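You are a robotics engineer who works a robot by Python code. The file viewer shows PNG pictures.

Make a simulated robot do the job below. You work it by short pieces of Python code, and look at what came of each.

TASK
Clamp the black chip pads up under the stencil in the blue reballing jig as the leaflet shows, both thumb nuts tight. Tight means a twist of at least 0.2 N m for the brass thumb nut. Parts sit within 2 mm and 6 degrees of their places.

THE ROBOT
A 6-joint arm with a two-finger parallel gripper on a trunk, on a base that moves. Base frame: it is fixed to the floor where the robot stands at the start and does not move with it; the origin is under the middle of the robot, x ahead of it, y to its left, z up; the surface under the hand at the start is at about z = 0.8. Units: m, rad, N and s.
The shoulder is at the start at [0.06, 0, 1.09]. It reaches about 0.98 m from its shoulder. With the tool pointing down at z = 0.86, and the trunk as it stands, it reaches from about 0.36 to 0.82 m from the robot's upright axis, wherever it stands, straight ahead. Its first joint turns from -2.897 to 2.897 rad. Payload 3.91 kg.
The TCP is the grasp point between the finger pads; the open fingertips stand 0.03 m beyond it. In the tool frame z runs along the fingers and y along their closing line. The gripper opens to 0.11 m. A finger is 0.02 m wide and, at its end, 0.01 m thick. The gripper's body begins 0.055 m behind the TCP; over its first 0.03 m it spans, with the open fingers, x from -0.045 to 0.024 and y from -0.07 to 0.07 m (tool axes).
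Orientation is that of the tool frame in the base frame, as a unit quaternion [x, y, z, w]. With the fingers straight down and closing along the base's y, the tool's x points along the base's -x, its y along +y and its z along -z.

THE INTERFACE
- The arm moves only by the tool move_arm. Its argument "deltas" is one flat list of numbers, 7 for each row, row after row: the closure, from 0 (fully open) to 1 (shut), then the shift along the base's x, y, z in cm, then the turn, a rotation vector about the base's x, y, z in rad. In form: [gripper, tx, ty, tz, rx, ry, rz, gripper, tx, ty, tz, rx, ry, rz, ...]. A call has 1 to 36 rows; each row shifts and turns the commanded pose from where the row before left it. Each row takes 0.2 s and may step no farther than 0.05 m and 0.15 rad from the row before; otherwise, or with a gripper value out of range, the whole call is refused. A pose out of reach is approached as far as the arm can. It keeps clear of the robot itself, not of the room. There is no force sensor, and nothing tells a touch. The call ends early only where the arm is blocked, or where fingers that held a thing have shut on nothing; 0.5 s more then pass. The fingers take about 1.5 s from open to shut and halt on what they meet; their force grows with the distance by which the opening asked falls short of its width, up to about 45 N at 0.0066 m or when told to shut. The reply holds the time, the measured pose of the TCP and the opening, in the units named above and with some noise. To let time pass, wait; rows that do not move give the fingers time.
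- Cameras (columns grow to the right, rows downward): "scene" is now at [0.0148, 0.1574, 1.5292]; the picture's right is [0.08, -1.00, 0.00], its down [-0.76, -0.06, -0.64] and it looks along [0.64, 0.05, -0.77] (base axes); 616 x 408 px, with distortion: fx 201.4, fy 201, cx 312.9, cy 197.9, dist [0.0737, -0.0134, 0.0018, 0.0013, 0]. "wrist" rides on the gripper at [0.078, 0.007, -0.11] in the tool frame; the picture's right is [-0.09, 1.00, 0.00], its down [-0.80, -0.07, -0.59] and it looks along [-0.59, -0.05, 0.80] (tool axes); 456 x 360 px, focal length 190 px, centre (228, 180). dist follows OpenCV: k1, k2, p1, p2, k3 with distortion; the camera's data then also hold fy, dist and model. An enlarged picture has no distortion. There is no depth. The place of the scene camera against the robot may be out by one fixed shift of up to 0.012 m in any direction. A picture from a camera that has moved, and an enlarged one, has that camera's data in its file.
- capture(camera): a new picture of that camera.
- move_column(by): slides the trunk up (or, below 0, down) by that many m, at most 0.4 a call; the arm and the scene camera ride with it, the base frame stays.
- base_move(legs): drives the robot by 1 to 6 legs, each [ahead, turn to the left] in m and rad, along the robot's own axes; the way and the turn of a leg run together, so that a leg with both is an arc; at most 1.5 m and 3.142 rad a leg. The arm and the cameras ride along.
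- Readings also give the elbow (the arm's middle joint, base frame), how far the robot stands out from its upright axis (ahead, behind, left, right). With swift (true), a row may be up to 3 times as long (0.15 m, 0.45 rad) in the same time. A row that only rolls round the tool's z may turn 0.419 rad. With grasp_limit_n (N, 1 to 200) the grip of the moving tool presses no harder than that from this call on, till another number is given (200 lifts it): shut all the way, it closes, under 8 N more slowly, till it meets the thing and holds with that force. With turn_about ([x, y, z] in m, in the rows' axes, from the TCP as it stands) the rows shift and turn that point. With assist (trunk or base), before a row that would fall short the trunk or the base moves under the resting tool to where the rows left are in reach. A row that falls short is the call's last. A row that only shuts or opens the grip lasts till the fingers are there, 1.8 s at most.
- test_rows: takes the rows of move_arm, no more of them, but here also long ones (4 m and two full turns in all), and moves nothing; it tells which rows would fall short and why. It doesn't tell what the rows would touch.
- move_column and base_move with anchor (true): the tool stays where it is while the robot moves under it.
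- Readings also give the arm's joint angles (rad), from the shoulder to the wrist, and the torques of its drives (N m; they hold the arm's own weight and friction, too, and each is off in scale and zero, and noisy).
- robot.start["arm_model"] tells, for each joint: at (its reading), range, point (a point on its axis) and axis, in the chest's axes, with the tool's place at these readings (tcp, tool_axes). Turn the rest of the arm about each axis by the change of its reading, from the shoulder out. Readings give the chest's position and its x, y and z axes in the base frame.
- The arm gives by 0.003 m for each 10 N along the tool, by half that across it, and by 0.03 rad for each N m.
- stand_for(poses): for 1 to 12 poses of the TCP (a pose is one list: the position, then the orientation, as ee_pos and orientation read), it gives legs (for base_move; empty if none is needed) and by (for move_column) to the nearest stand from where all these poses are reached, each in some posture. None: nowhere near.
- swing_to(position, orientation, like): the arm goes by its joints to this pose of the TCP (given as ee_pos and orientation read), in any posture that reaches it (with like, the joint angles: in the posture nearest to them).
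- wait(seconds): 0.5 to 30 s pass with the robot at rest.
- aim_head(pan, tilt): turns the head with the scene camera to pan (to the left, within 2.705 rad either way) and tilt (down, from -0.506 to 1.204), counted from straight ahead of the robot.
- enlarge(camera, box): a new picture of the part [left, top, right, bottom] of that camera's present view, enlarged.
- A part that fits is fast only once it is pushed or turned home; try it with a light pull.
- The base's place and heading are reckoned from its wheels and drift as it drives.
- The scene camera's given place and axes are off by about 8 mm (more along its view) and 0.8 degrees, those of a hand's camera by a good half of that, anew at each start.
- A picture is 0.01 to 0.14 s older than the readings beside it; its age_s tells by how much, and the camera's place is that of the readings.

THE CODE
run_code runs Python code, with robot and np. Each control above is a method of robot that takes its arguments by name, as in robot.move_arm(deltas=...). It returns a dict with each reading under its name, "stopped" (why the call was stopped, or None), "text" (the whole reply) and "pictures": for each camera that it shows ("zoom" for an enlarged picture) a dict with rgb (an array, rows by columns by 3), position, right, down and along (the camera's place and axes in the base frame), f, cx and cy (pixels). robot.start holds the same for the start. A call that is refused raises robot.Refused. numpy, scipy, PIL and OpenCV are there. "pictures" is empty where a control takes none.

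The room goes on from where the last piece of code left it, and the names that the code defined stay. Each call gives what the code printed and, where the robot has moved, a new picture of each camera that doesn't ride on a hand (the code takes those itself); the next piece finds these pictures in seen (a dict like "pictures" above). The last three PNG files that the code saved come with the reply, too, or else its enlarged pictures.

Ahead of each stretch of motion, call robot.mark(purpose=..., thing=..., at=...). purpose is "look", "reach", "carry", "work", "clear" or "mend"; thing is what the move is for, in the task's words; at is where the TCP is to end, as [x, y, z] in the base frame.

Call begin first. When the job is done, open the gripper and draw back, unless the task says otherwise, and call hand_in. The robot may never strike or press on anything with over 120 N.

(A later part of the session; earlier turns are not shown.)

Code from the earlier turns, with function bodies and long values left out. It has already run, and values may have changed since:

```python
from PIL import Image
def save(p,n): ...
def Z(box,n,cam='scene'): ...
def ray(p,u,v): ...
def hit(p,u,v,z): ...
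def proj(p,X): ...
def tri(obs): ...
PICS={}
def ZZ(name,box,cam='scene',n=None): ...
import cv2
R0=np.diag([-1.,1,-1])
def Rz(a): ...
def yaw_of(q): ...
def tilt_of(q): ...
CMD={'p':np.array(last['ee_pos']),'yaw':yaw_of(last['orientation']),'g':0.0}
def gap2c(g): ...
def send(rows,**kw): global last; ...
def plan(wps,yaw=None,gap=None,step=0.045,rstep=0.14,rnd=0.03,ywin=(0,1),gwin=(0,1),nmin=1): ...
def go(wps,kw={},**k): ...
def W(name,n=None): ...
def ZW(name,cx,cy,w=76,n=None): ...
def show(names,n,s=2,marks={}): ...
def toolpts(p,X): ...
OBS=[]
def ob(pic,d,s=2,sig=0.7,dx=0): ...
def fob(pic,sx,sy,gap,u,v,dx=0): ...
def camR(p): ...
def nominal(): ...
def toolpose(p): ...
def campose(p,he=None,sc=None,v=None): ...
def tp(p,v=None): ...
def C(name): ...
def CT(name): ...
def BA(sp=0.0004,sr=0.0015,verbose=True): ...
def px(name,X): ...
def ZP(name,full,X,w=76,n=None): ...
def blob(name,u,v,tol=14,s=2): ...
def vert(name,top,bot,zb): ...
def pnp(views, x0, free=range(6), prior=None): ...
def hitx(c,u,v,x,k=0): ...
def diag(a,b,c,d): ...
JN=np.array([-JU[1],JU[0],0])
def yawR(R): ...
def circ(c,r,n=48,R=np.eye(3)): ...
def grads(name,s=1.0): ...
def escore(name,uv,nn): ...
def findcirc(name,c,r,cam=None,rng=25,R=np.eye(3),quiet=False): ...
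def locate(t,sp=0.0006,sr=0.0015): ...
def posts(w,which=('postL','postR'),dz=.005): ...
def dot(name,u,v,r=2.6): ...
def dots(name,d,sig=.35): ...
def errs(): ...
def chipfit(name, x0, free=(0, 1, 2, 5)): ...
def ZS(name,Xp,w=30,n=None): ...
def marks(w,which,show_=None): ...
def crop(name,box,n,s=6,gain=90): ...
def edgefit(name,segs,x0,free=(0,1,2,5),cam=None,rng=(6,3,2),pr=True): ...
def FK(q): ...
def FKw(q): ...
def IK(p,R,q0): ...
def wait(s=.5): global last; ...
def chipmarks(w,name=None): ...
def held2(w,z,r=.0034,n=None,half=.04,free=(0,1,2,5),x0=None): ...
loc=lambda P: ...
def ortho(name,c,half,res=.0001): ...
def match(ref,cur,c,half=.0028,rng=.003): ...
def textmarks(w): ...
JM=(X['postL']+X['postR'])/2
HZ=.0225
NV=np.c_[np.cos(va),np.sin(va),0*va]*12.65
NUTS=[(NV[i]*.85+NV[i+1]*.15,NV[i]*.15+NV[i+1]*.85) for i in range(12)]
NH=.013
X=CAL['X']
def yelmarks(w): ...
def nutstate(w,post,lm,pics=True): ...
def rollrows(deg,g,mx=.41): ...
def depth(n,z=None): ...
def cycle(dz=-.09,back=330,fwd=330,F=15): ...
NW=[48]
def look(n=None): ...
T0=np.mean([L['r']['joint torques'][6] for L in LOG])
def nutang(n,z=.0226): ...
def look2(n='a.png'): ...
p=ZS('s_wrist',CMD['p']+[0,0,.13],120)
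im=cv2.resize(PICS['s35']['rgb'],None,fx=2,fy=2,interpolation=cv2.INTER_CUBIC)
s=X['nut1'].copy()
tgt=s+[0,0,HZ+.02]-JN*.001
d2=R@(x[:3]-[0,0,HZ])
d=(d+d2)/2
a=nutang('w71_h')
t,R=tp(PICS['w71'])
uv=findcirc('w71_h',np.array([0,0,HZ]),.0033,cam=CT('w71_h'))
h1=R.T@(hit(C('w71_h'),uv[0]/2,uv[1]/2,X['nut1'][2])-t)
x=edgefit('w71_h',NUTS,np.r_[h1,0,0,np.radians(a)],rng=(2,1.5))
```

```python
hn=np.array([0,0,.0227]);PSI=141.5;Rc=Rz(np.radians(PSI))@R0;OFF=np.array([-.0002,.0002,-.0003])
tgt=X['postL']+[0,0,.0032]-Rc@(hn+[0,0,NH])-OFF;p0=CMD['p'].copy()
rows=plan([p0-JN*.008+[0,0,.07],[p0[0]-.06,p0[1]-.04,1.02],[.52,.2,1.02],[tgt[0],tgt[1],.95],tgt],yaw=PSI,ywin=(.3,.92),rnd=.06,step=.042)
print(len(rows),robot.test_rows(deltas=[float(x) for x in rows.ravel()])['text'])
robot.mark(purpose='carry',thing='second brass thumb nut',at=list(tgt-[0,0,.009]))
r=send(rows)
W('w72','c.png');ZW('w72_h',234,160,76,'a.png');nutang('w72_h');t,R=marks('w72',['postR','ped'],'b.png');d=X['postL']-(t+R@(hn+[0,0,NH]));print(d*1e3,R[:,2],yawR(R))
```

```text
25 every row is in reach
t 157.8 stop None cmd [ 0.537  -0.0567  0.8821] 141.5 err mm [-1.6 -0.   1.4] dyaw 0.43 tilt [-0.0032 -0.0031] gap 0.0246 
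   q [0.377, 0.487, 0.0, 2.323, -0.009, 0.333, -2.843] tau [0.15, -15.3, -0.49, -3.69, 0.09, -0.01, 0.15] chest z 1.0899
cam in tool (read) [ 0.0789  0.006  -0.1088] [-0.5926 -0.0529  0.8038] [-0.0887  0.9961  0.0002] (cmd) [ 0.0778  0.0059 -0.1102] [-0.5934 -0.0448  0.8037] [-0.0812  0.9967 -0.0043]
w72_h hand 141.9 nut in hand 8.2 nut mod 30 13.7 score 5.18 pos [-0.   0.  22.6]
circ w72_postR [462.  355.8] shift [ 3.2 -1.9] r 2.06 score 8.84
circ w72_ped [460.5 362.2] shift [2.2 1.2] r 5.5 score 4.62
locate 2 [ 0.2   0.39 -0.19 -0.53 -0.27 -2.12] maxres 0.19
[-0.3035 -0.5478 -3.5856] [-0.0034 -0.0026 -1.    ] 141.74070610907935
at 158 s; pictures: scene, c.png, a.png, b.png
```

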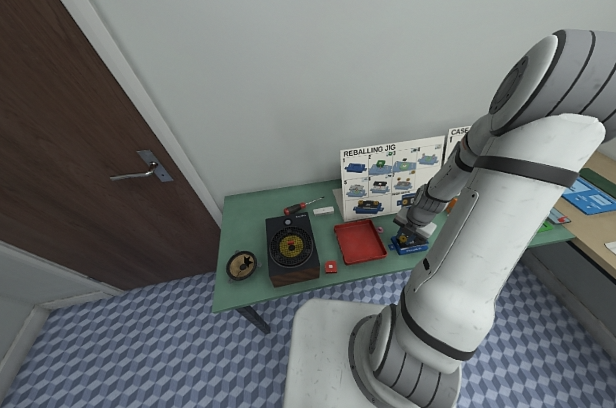

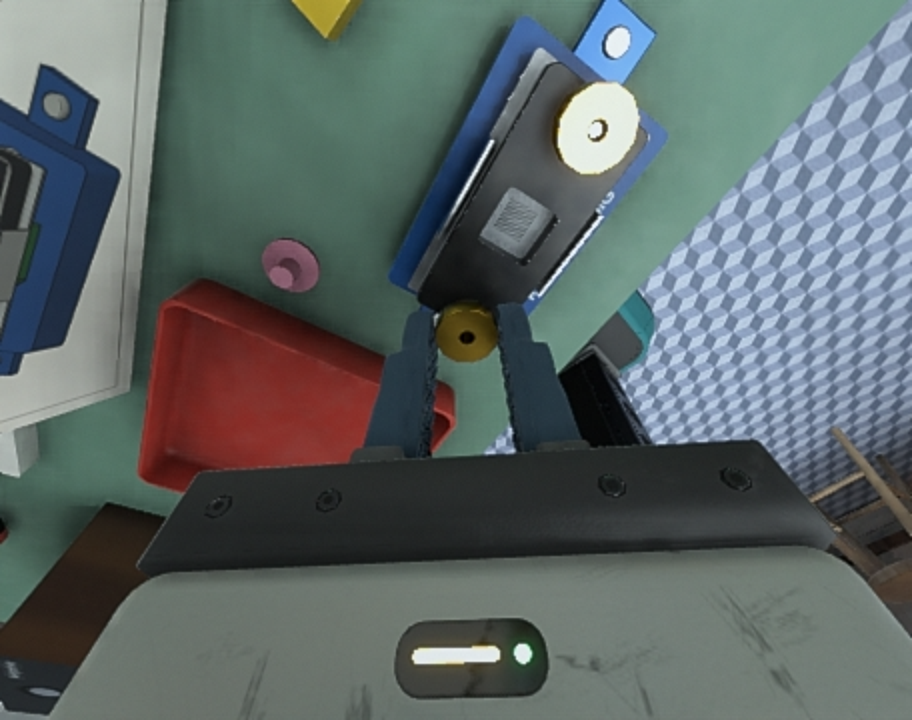

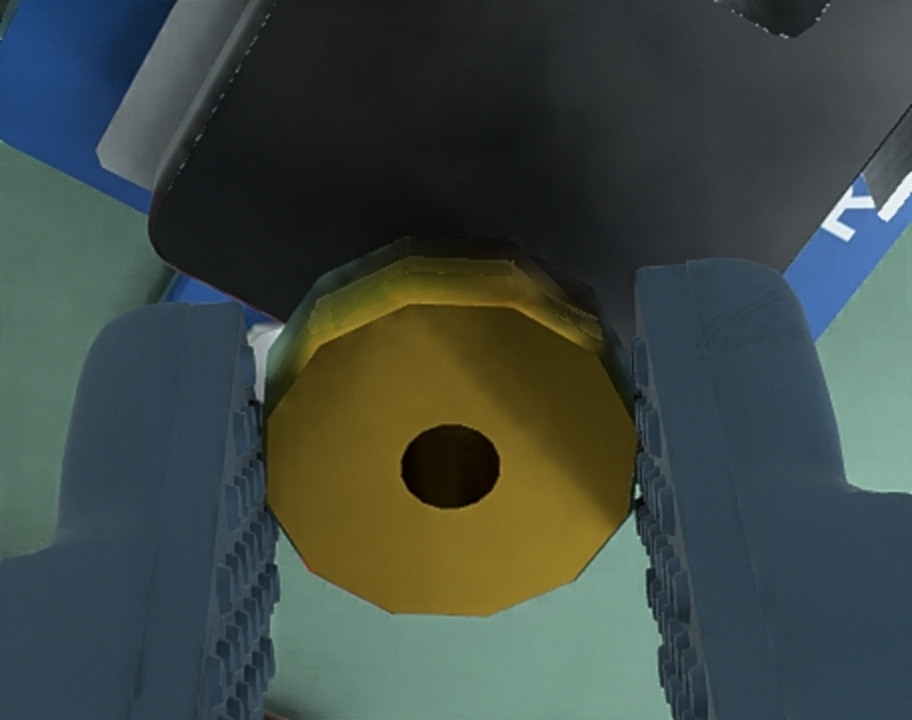

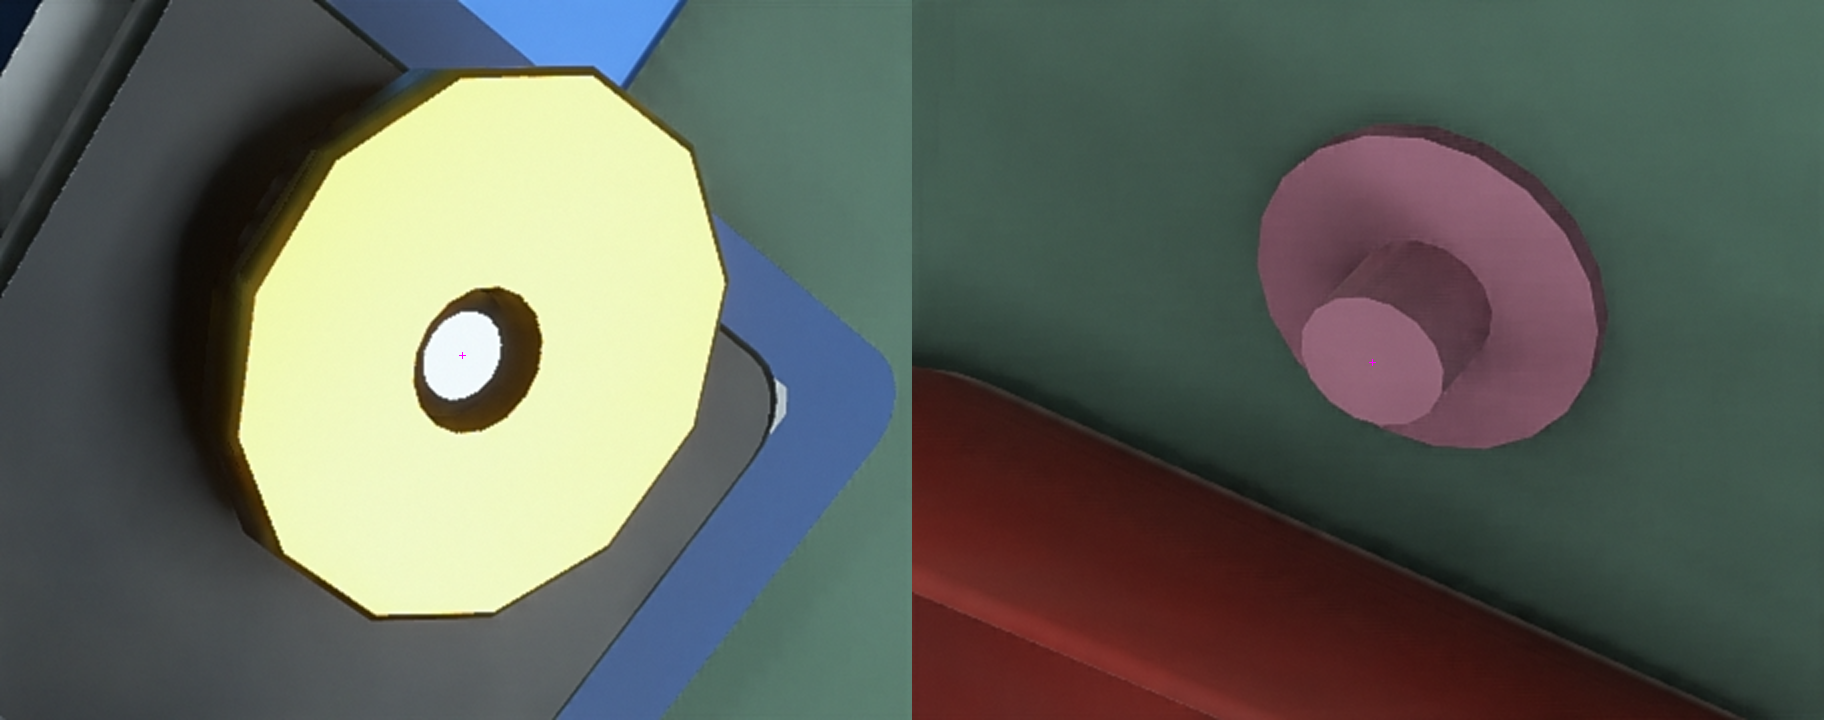

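```python
t,R=marks('w72',['bR']);d=X['postL']-(t+R@(hn+[0,0,NH]));print(d*1e3,R[:,2],yawR(R))
assert np.abs(d[:2]).max()<.0015 and -.005<d[2]<-.002
dz=(d[2]-.0062)*100+.07
r=send([[1,d[0]*100,d[1]*100,-.07,0,0,0]]+[[1,0,0,dz*w,0,0,0] for w in(.2,.2,.2,.17,.13,.1)])
W('w73');ZW('w73_h',234,160,76,'a.png');nutang('w73_h');depth('w73_h');t,R=marks('w73',['postR','ped','bR']);d=X['postL']-(t+R@(hn+[0,0,NH]));print(d*1e3,R[:,2],yawR(R));ZS('s73',X['postL'],30,'b.png')
```

```text
circ w72_bR [443. 258.] shift [-6.6  5.2] r 4.87 score 5.41
locate 3 [  0.74   1.11   0.86 -12.73   5.43   0.04] maxres 3.15
[-0.6392 -0.8294 -4.6385] [-0.0091 -0.0148 -0.9998] 141.86506725826678
t 159.4 stop None cmd [ 0.5364 -0.0575  0.8713] 141.5 err mm [ 0.8 -0.1  2.4] dyaw 0.43 tilt [-0.0013 -0.0038] gap 0.0245 
   q [0.379, 0.511, 0.0, 2.323, -0.012, 0.307, -2.841] tau [-1.01, -12.71, -0.63, -1.19, 0.14, 0.54, 0.13] chest z 1.0896
cam in tool (read) [ 0.0765  0.0061 -0.1093] [-0.5928 -0.0522  0.8036] [-0.0889  0.9961 -0.0006] (cmd) [ 0.0771  0.0047 -0.1118] [-0.5922 -0.0447  0.8046] [-0.0813  0.9967 -0.0043]
w73_h hand 141.9 nut in hand 7.2 nut mod 30 14.7 score 4.97 pos [ 0.4  0.  22.6]
w73_h post tip under nut top mm 6.82 score 7.17 nut in tool [ 0.31  0.04 22.7 ]
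circ w73_postR [445.1 374.8] shift [-5.5  7.1] r 2.04 score 8.62
circ w73_ped [455.5 368.7] shift [0.  4.3] r 5.47 score 4.68
circ w73_bR [431.1 255.1] shift [-12.4  12.4] r 4.87 score 5.41
locate 3 [  0.86  -0.05   1.25 -12.1    6.76   1.01] maxres 3.29
[-0.476  -0.0358  4.2925] [-0.0093 -0.0153 -0.9998] 141.91572101685324
at 159 s; pictures: scene, a.png, b.png
```

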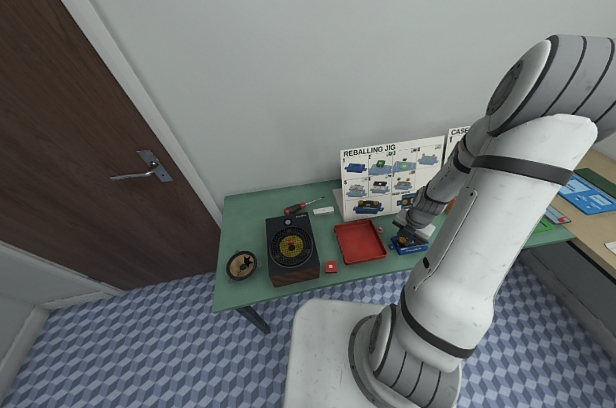

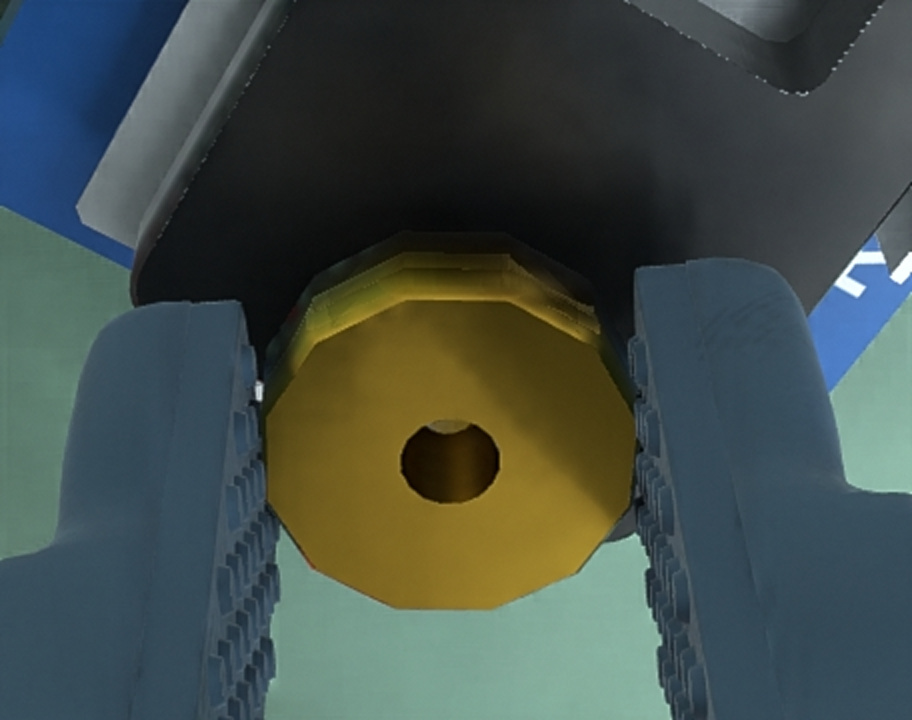

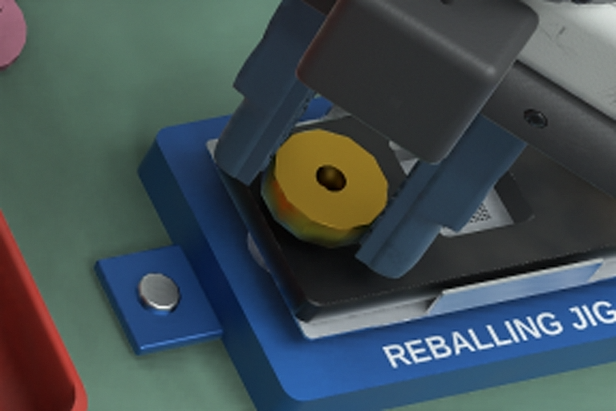

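```python
OBS[:]=[o for o in OBS if o[0] not in('w72_bR','w73_bR')];NW[0]=74
def look3(n='a.png'):
    a=look2(n);return a,depth(f'w{NW[0]-1}_h')
robot.mark(purpose='work',thing='second brass thumb nut',at=list(CMD['p']-[0,0,.003]))
r=send(rollrows(-330,1),grasp_limit_n=15);a,h=look3('a.png')
if h<.0062 and not r['stopped']:
    r=cycle(dz=0);a,h=look3('b.png')
```

```text
t 162.9 stop None cmd [ 0.5364 -0.0575  0.8713] -188.5 err mm [-0.4 -0.4  0.6] dyaw 0.24 tilt [-0.0041 -0.0017] gap 0.0237 
   q [0.38, 0.517, 0.0, 2.323, -0.005, 0.305, 2.911] tau [-0.44, -15.46, -0.63, -3.49, 0.14, 0.06, 0.23] chest z 1.0895
w74_h hand 171.7 nut in hand -8.6 nut mod 30 0.3 score 5.6 pos [-0.1  0.  22.6]
   twist 0.08 gap 0.0237
w74_h post tip under nut top mm 5.96 score 6.42 nut in tool [-0.17  0.01 22.7 ]
t 171.3 stop None cmd [ 0.5364 -0.0575  0.8713] -188.5 err mm [ 0.5  0.2 -0.5] dyaw 0.12 tilt [ 0.006  -0.0004] gap 0.0237 
   q [0.382, 0.517, 0.0, 2.325, 0.005, 0.293, 2.902] tau [0.96, -16.04, -0.6, -1.29, -0.02, 0.94, 0.12] chest z 1.0902
w75_h hand 171.6 nut in hand 7.2 nut mod 30 14.4 score 5.51 pos [-1.3  0.  22.6]
   twist -0.03 gap 0.0237
w75_h post tip under nut top mm 5.0 score 6.67 nut in tool [-1.33 -0.   22.7 ]
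at 171 s; pictures: scene, a.png, b.png
```

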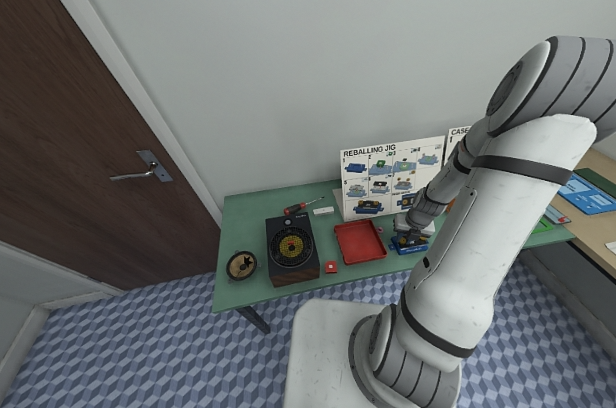

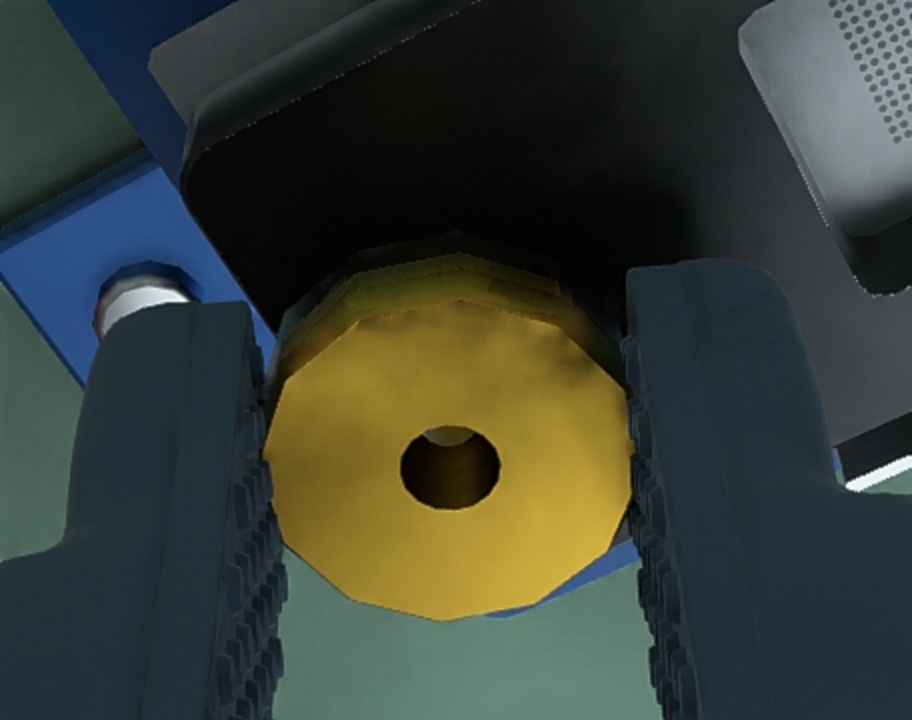

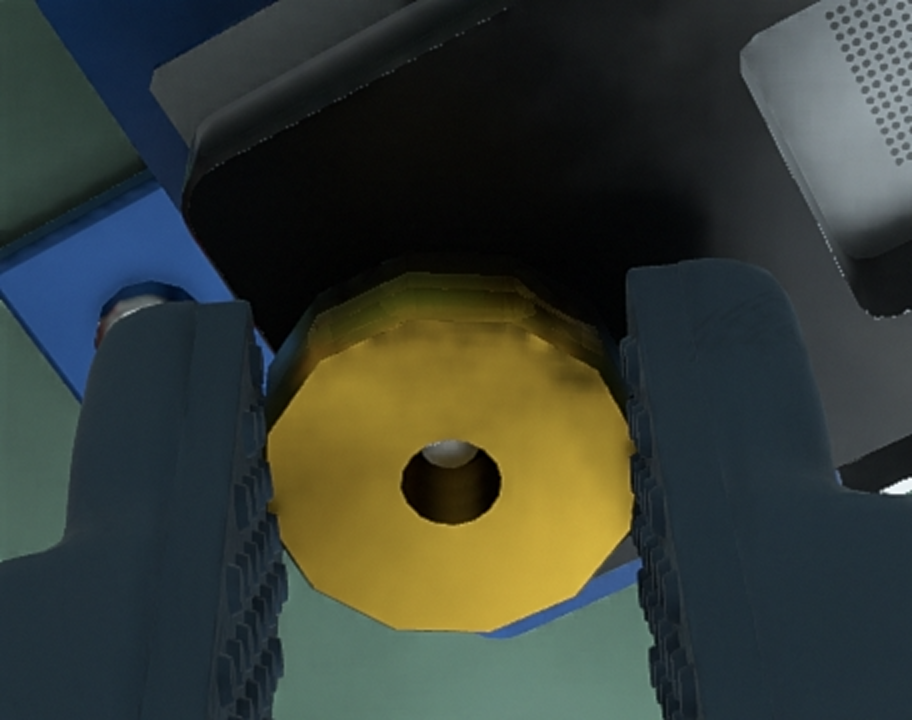

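```python
for n,dz in(('a.png',-.05),('b.png',-.09)):
    r=cycle(dz=dz,back=315,fwd=315);a,h=look3(n)
    if r['stopped'] or abs(r['joint torques'][6]-T0)>.15: break
```

```text
t 180.2 stop None cmd [ 0.5364 -0.0575  0.8708] -188.5 err mm [ 0.7  0.4 -2.2] dyaw -0.1 tilt [-0.0041 -0.0017] gap 0.0237 
   q [0.38, 0.52, 0.0, 2.323, -0.005, 0.3, 2.92] tau [-0.37, -18.45, -0.62, -4.53, -0.03, -0.03, 0.12] chest z 1.0901
w76_h hand 171.4 nut in hand -8.4 nut mod 30 29.8 score 5.73 pos [ 0.   0.  22.6]
   twist -0.03 gap 0.0237
w76_h post tip under nut top mm 4.14 score 7.44 nut in tool [-0.06  0.01 22.7 ]
t 188.7 stop None cmd [ 0.5364 -0.0575  0.8699] -188.5 err mm [ 0.4  0.4 -1.1] dyaw 0.12 tilt [-0.002   0.0001] gap 0.0237 
   q [0.382, 0.52, 0.0, 2.325, 0.003, 0.3, 2.906] tau [-0.29, -16.55, -0.52, -4.18, -0.02, -0.06, 0.11] chest z 1.0902
w77_h hand 171.6 nut in hand 8.4 nut mod 30 13.2 score 5.61 pos [ 1.   0.  22.6]
   twist -0.04 gap 0.0237
w77_h post tip under nut top mm 3.24 score 8.56 nut in tool [ 0.95  0.01 22.7 ]
at 189 s; pictures: scene, a.png, b.png
```

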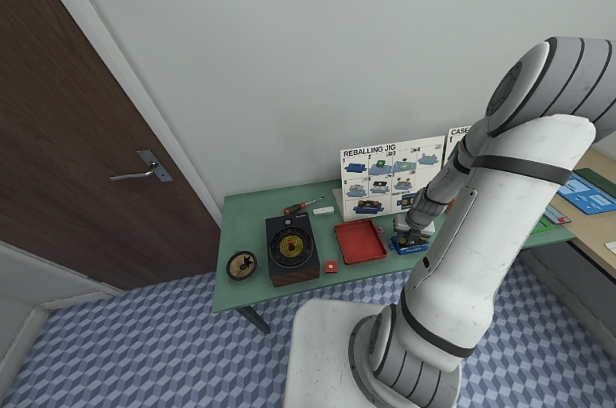

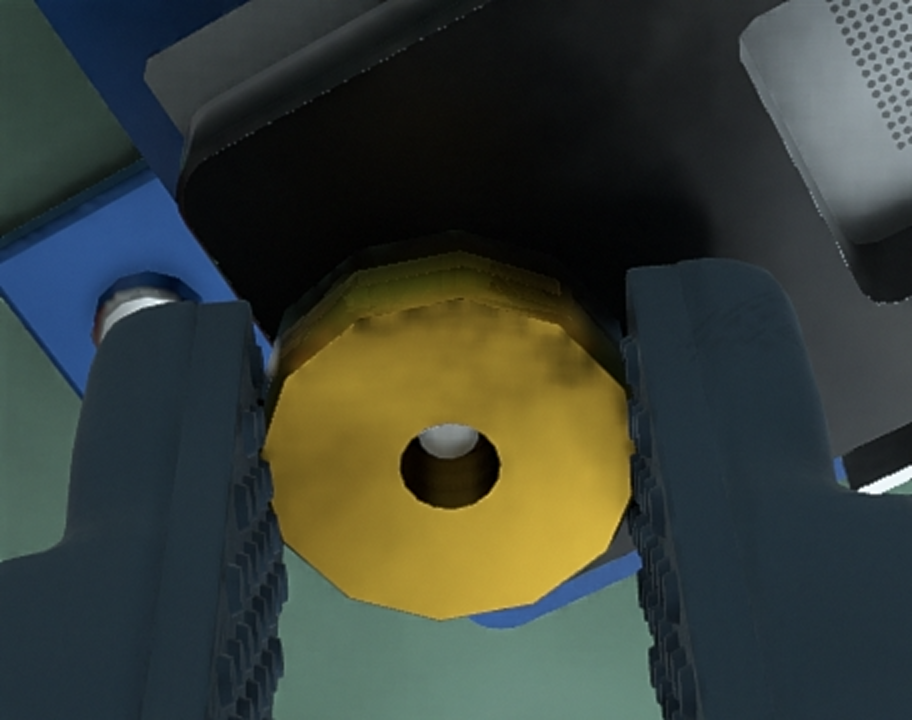

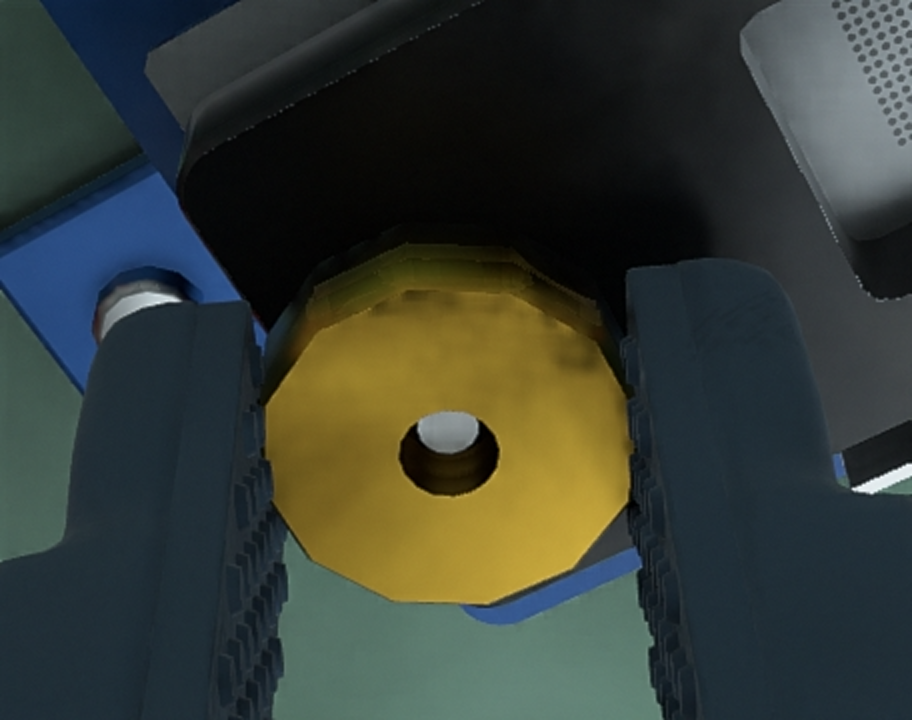

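```python
r=cycle(dz=-.1,back=270,fwd=165,F=200);a,h=look3('a.png')
for i in range(8):
    tw=r['joint torques'][6]-T0
    if r['stopped'] or tw>.36 or CMD['yaw']<np.radians(-175): break
    st=16 if tw<.08 else float(np.clip((.42-tw)/.022,3,14))
    r=send([[1,0,0,0,0,0,-np.radians(st)]]);a,h=look3('a.png')
```

```text
t 194.9 stop None cmd [ 0.5364 -0.0575  0.8689] -83.5 err mm [ 1.1  0.1 -0.7] dyaw 0.15 tilt [ 0.0002 -0.0028] gap 0.023 
   q [0.382, 0.522, 0.0, 2.325, 0.002, 0.295, 1.073] tau [-0.6, -15.48, -0.62, -2.17, 0.28, 0.92, 0.1] chest z 1.0902
w78_h hand -83.4 nut in hand 8.4 nut mod 30 28.2 score 5.92 pos [ 0.4  0.1 22.6]
   twist -0.05 gap 0.023
w78_h post tip under nut top mm 2.7 score 10.04 nut in tool [ 0.37  0.05 22.7 ]
t 195.6 stop None cmd [ 0.5364 -0.0575  0.8689] -99.5 err mm [ 1.   0.1 -0.8] dyaw 0.42 tilt [ 0.0028 -0.0002] gap 0.023 
   q [0.382, 0.52, 0.0, 2.325, 0.002, 0.293, 1.349] tau [-0.76, -16.22, -0.56, -1.71, 0.33, 0.75, 0.26] chest z 1.0902
w79_h hand -99.1 nut in hand 8.6 nut mod 30 12.3 score 6.76 pos [ 0.4  0.  22.6]
   twist 0.11 gap 0.023
w79_h post tip under nut top mm 2.64 score 10.57 nut in tool [ 0.37  0.04 22.7 ]
t 196.1 stop None cmd [ 0.5364 -0.0575  0.8689] -113.48 err mm [ 0.9  0.1 -0.8] dyaw 0.48 tilt [ 0.0028 -0.0006] gap 0.023 
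   q [0.38, 0.52, 0.0, 2.327, -0.002, 0.291, 1.593] tau [-0.76, -16.13, -0.64, -1.85, 0.45, 0.65, 0.37] chest z 1.0902
w80_h hand -113.0 nut in hand 8.8 nut mod 30 28.2 score 7.12 pos [ 0.4  0.  22.6]
   twist 0.22 gap 0.023
w80_h post tip under nut top mm 2.62 score 9.94 nut in tool [ 0.37  0.04 22.7 ]
t 196.7 stop None cmd [ 0.5364 -0.0575  0.8689] -122.46 err mm [ 0.9  0.3 -0.8] dyaw 1.03 tilt [ 0.002  -0.0035] gap 0.023 
   q [0.38, 0.52, 0.0, 2.327, -0.005, 0.29, 1.747] tau [-0.69, -16.3, -0.67, -1.83, 0.37, 0.72, 0.51] chest z 1.0902
w81_h hand -121.4 nut in hand 8.2 nut mod 30 20.4 score 7.27 pos [ 0.3  0.  22.6]
   twist 0.36 gap 0.023
w81_h post tip under nut top mm 2.62 score 10.31 nut in tool [ 0.24  0.05 22.7 ]
at 197 s; pictures: scene, a.png
```

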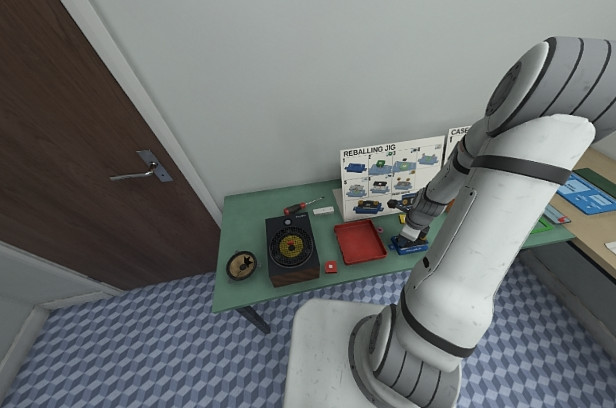

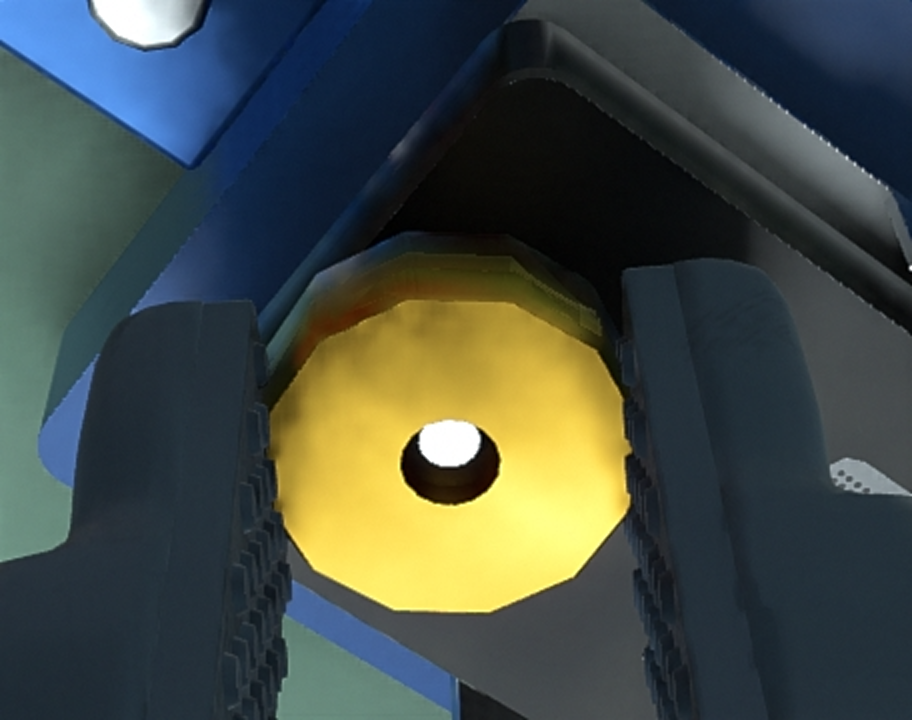

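```python
tgt=CMD['p']+[-.03,0,.15]
robot.mark(purpose='clear',thing='second brass thumb nut',at=list(tgt))
rows=np.vstack([[gap2c(.05),0,0,0,0,0,0],plan([CMD['p']+[0,0,.07],tgt],gap=.11,step=.035)]);rows[1:3,0]=gap2c(.05)
r=send(rows)
W('w90');ZP('w90_top','w90',JM-[0,0,.01],110,'a.png');ZS('s90',JM-[0,0,.015],46,'b.png');ZZ('s_all',[205,140,505,320],n='c.png')
```

```text
t 199.2 stop None cmd [ 0.5064 -0.0575  1.0189] -122.46 err mm [-0.7  0.4  0.5] dyaw 0.46 tilt [0. 0.] gap 0.1097 
   q [0.414, 0.106, 0.0, 2.332, 0.002, 0.702, 1.717] tau [-0.62, -11.24, -0.59, -6.47, -0.01, 0.14, 0.18] chest z 1.0902
cam in tool (read) [ 0.0802  0.0073 -0.1103] [-0.59   -0.0535  0.8057] [-0.0898  0.9959  0.0005] (cmd) [ 0.0802  0.0059 -0.1108] [-0.5905 -0.0488  0.8057] [-0.0817  0.9966  0.0005]
at 199 s; pictures: scene, a.png, b.png, c.png
```

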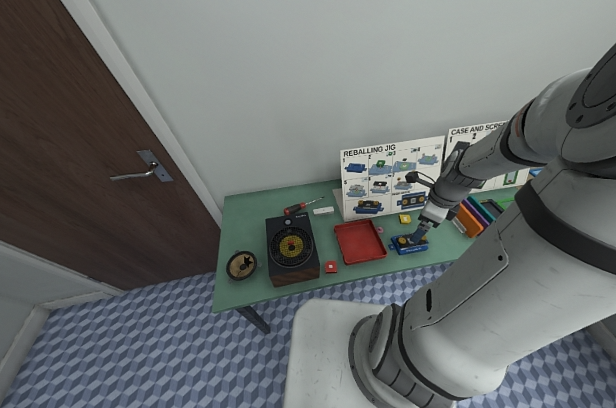

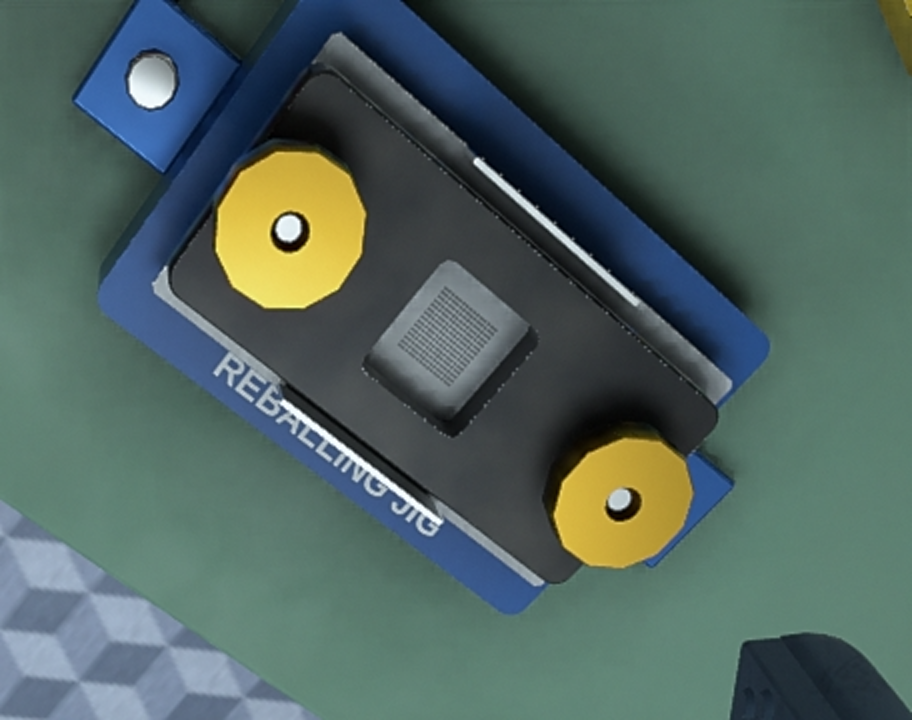

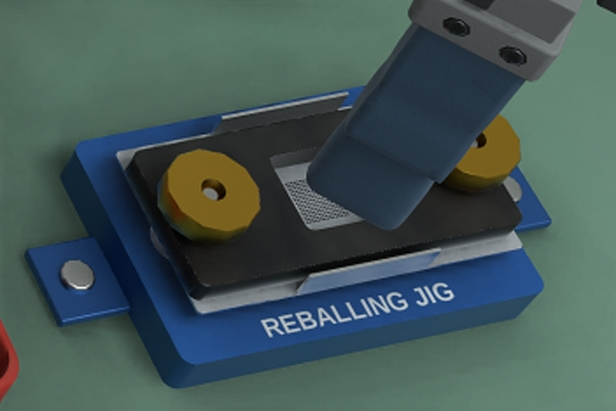

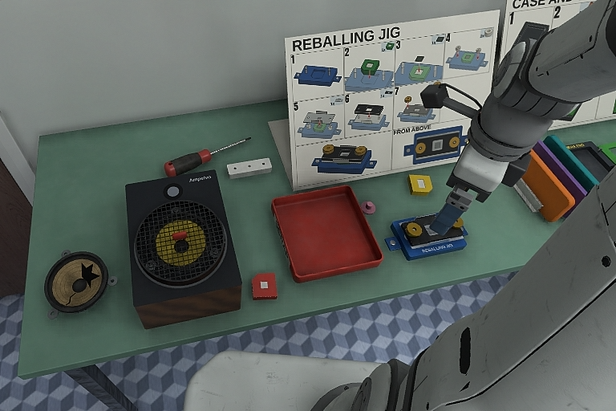

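```python
t,R=marks('w90',['postL','postR','bL'])
for k,exp in(('postL',5.4),('postR',1.5)):
    n='w90_'+k;c=C(n);top=X[k]+[0,0,.0027];best=[];A=np.arange(0,30,.2)
    for a in A:
        V=(NV*1e-3)@Rz(np.radians(a-15)).T;s=np.linspace(.08,.92,9)[:,None,None];M=(V[:-1]*(1-s)+V[1:]*s).reshape(-1,3);T=np.broadcast_to(V[1:]-V[:-1],(9,12,3)).reshape(-1,3)
        U=proj(c,top+M);tg=proj(c,top+M+T*.01)-U;nn=np.c_[tg[:,1],-tg[:,0]];nn/=np.linalg.norm(nn,axis=1)[:,None];best.append(escore(n,U,nn))
    print(k,'corner angle now',A[np.argmax(best)].round(1),'when tightened',exp)
g=np.array([hit(C('w90_top'),u/2,v/2,.824) for u,v in[(449,285),(498,329),(448,387),(398,344)]]);print('grid centre - jig centre mm',(g.mean(0)-JM)[:2]*1e3,np.linalg.norm(g[0]-g[2])/2**.5)
```

```text
circ w90_postL [449.1 348.7] shift [-3.3 -5.6] r 2.12 score 9.9
circ w90_postR [450.7 351.8] shift [-2.8 -4.2] r 2.07 score 8.53
circ w90_bL [447.1 345. ] shift [-4.7 -7.4] r 4.64 score 6.15
locate 3 [-0.1  -1.06 -1.24 -5.17  0.09  2.14] maxres 1.97
postL corner angle now 6.2 when tightened 5.4
postR corner angle now 2.6 when tightened 1.5
grid centre - jig centre mm [ 0.7891 -0.3177] 0.013214756419106998
at 199 s; pictures: 480_zoom.png, 481_zoom.png, 482_zoom.png
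```

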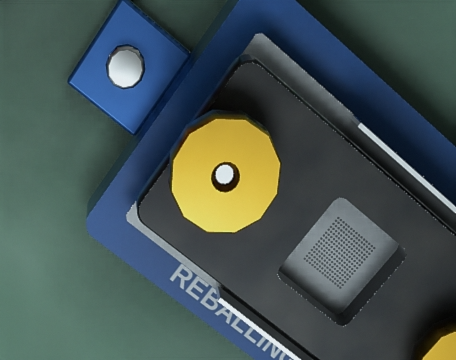

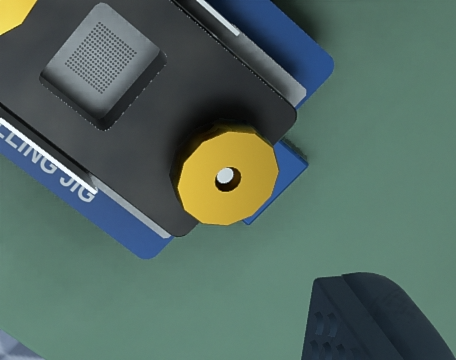

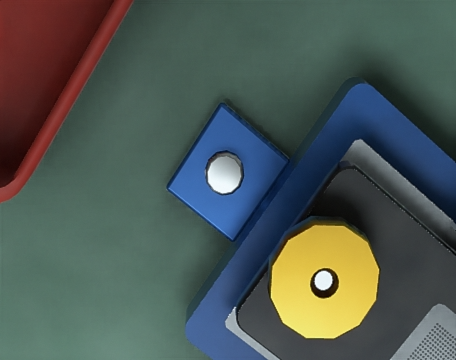

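Request:
hand_in()

```text
Handed in.
```

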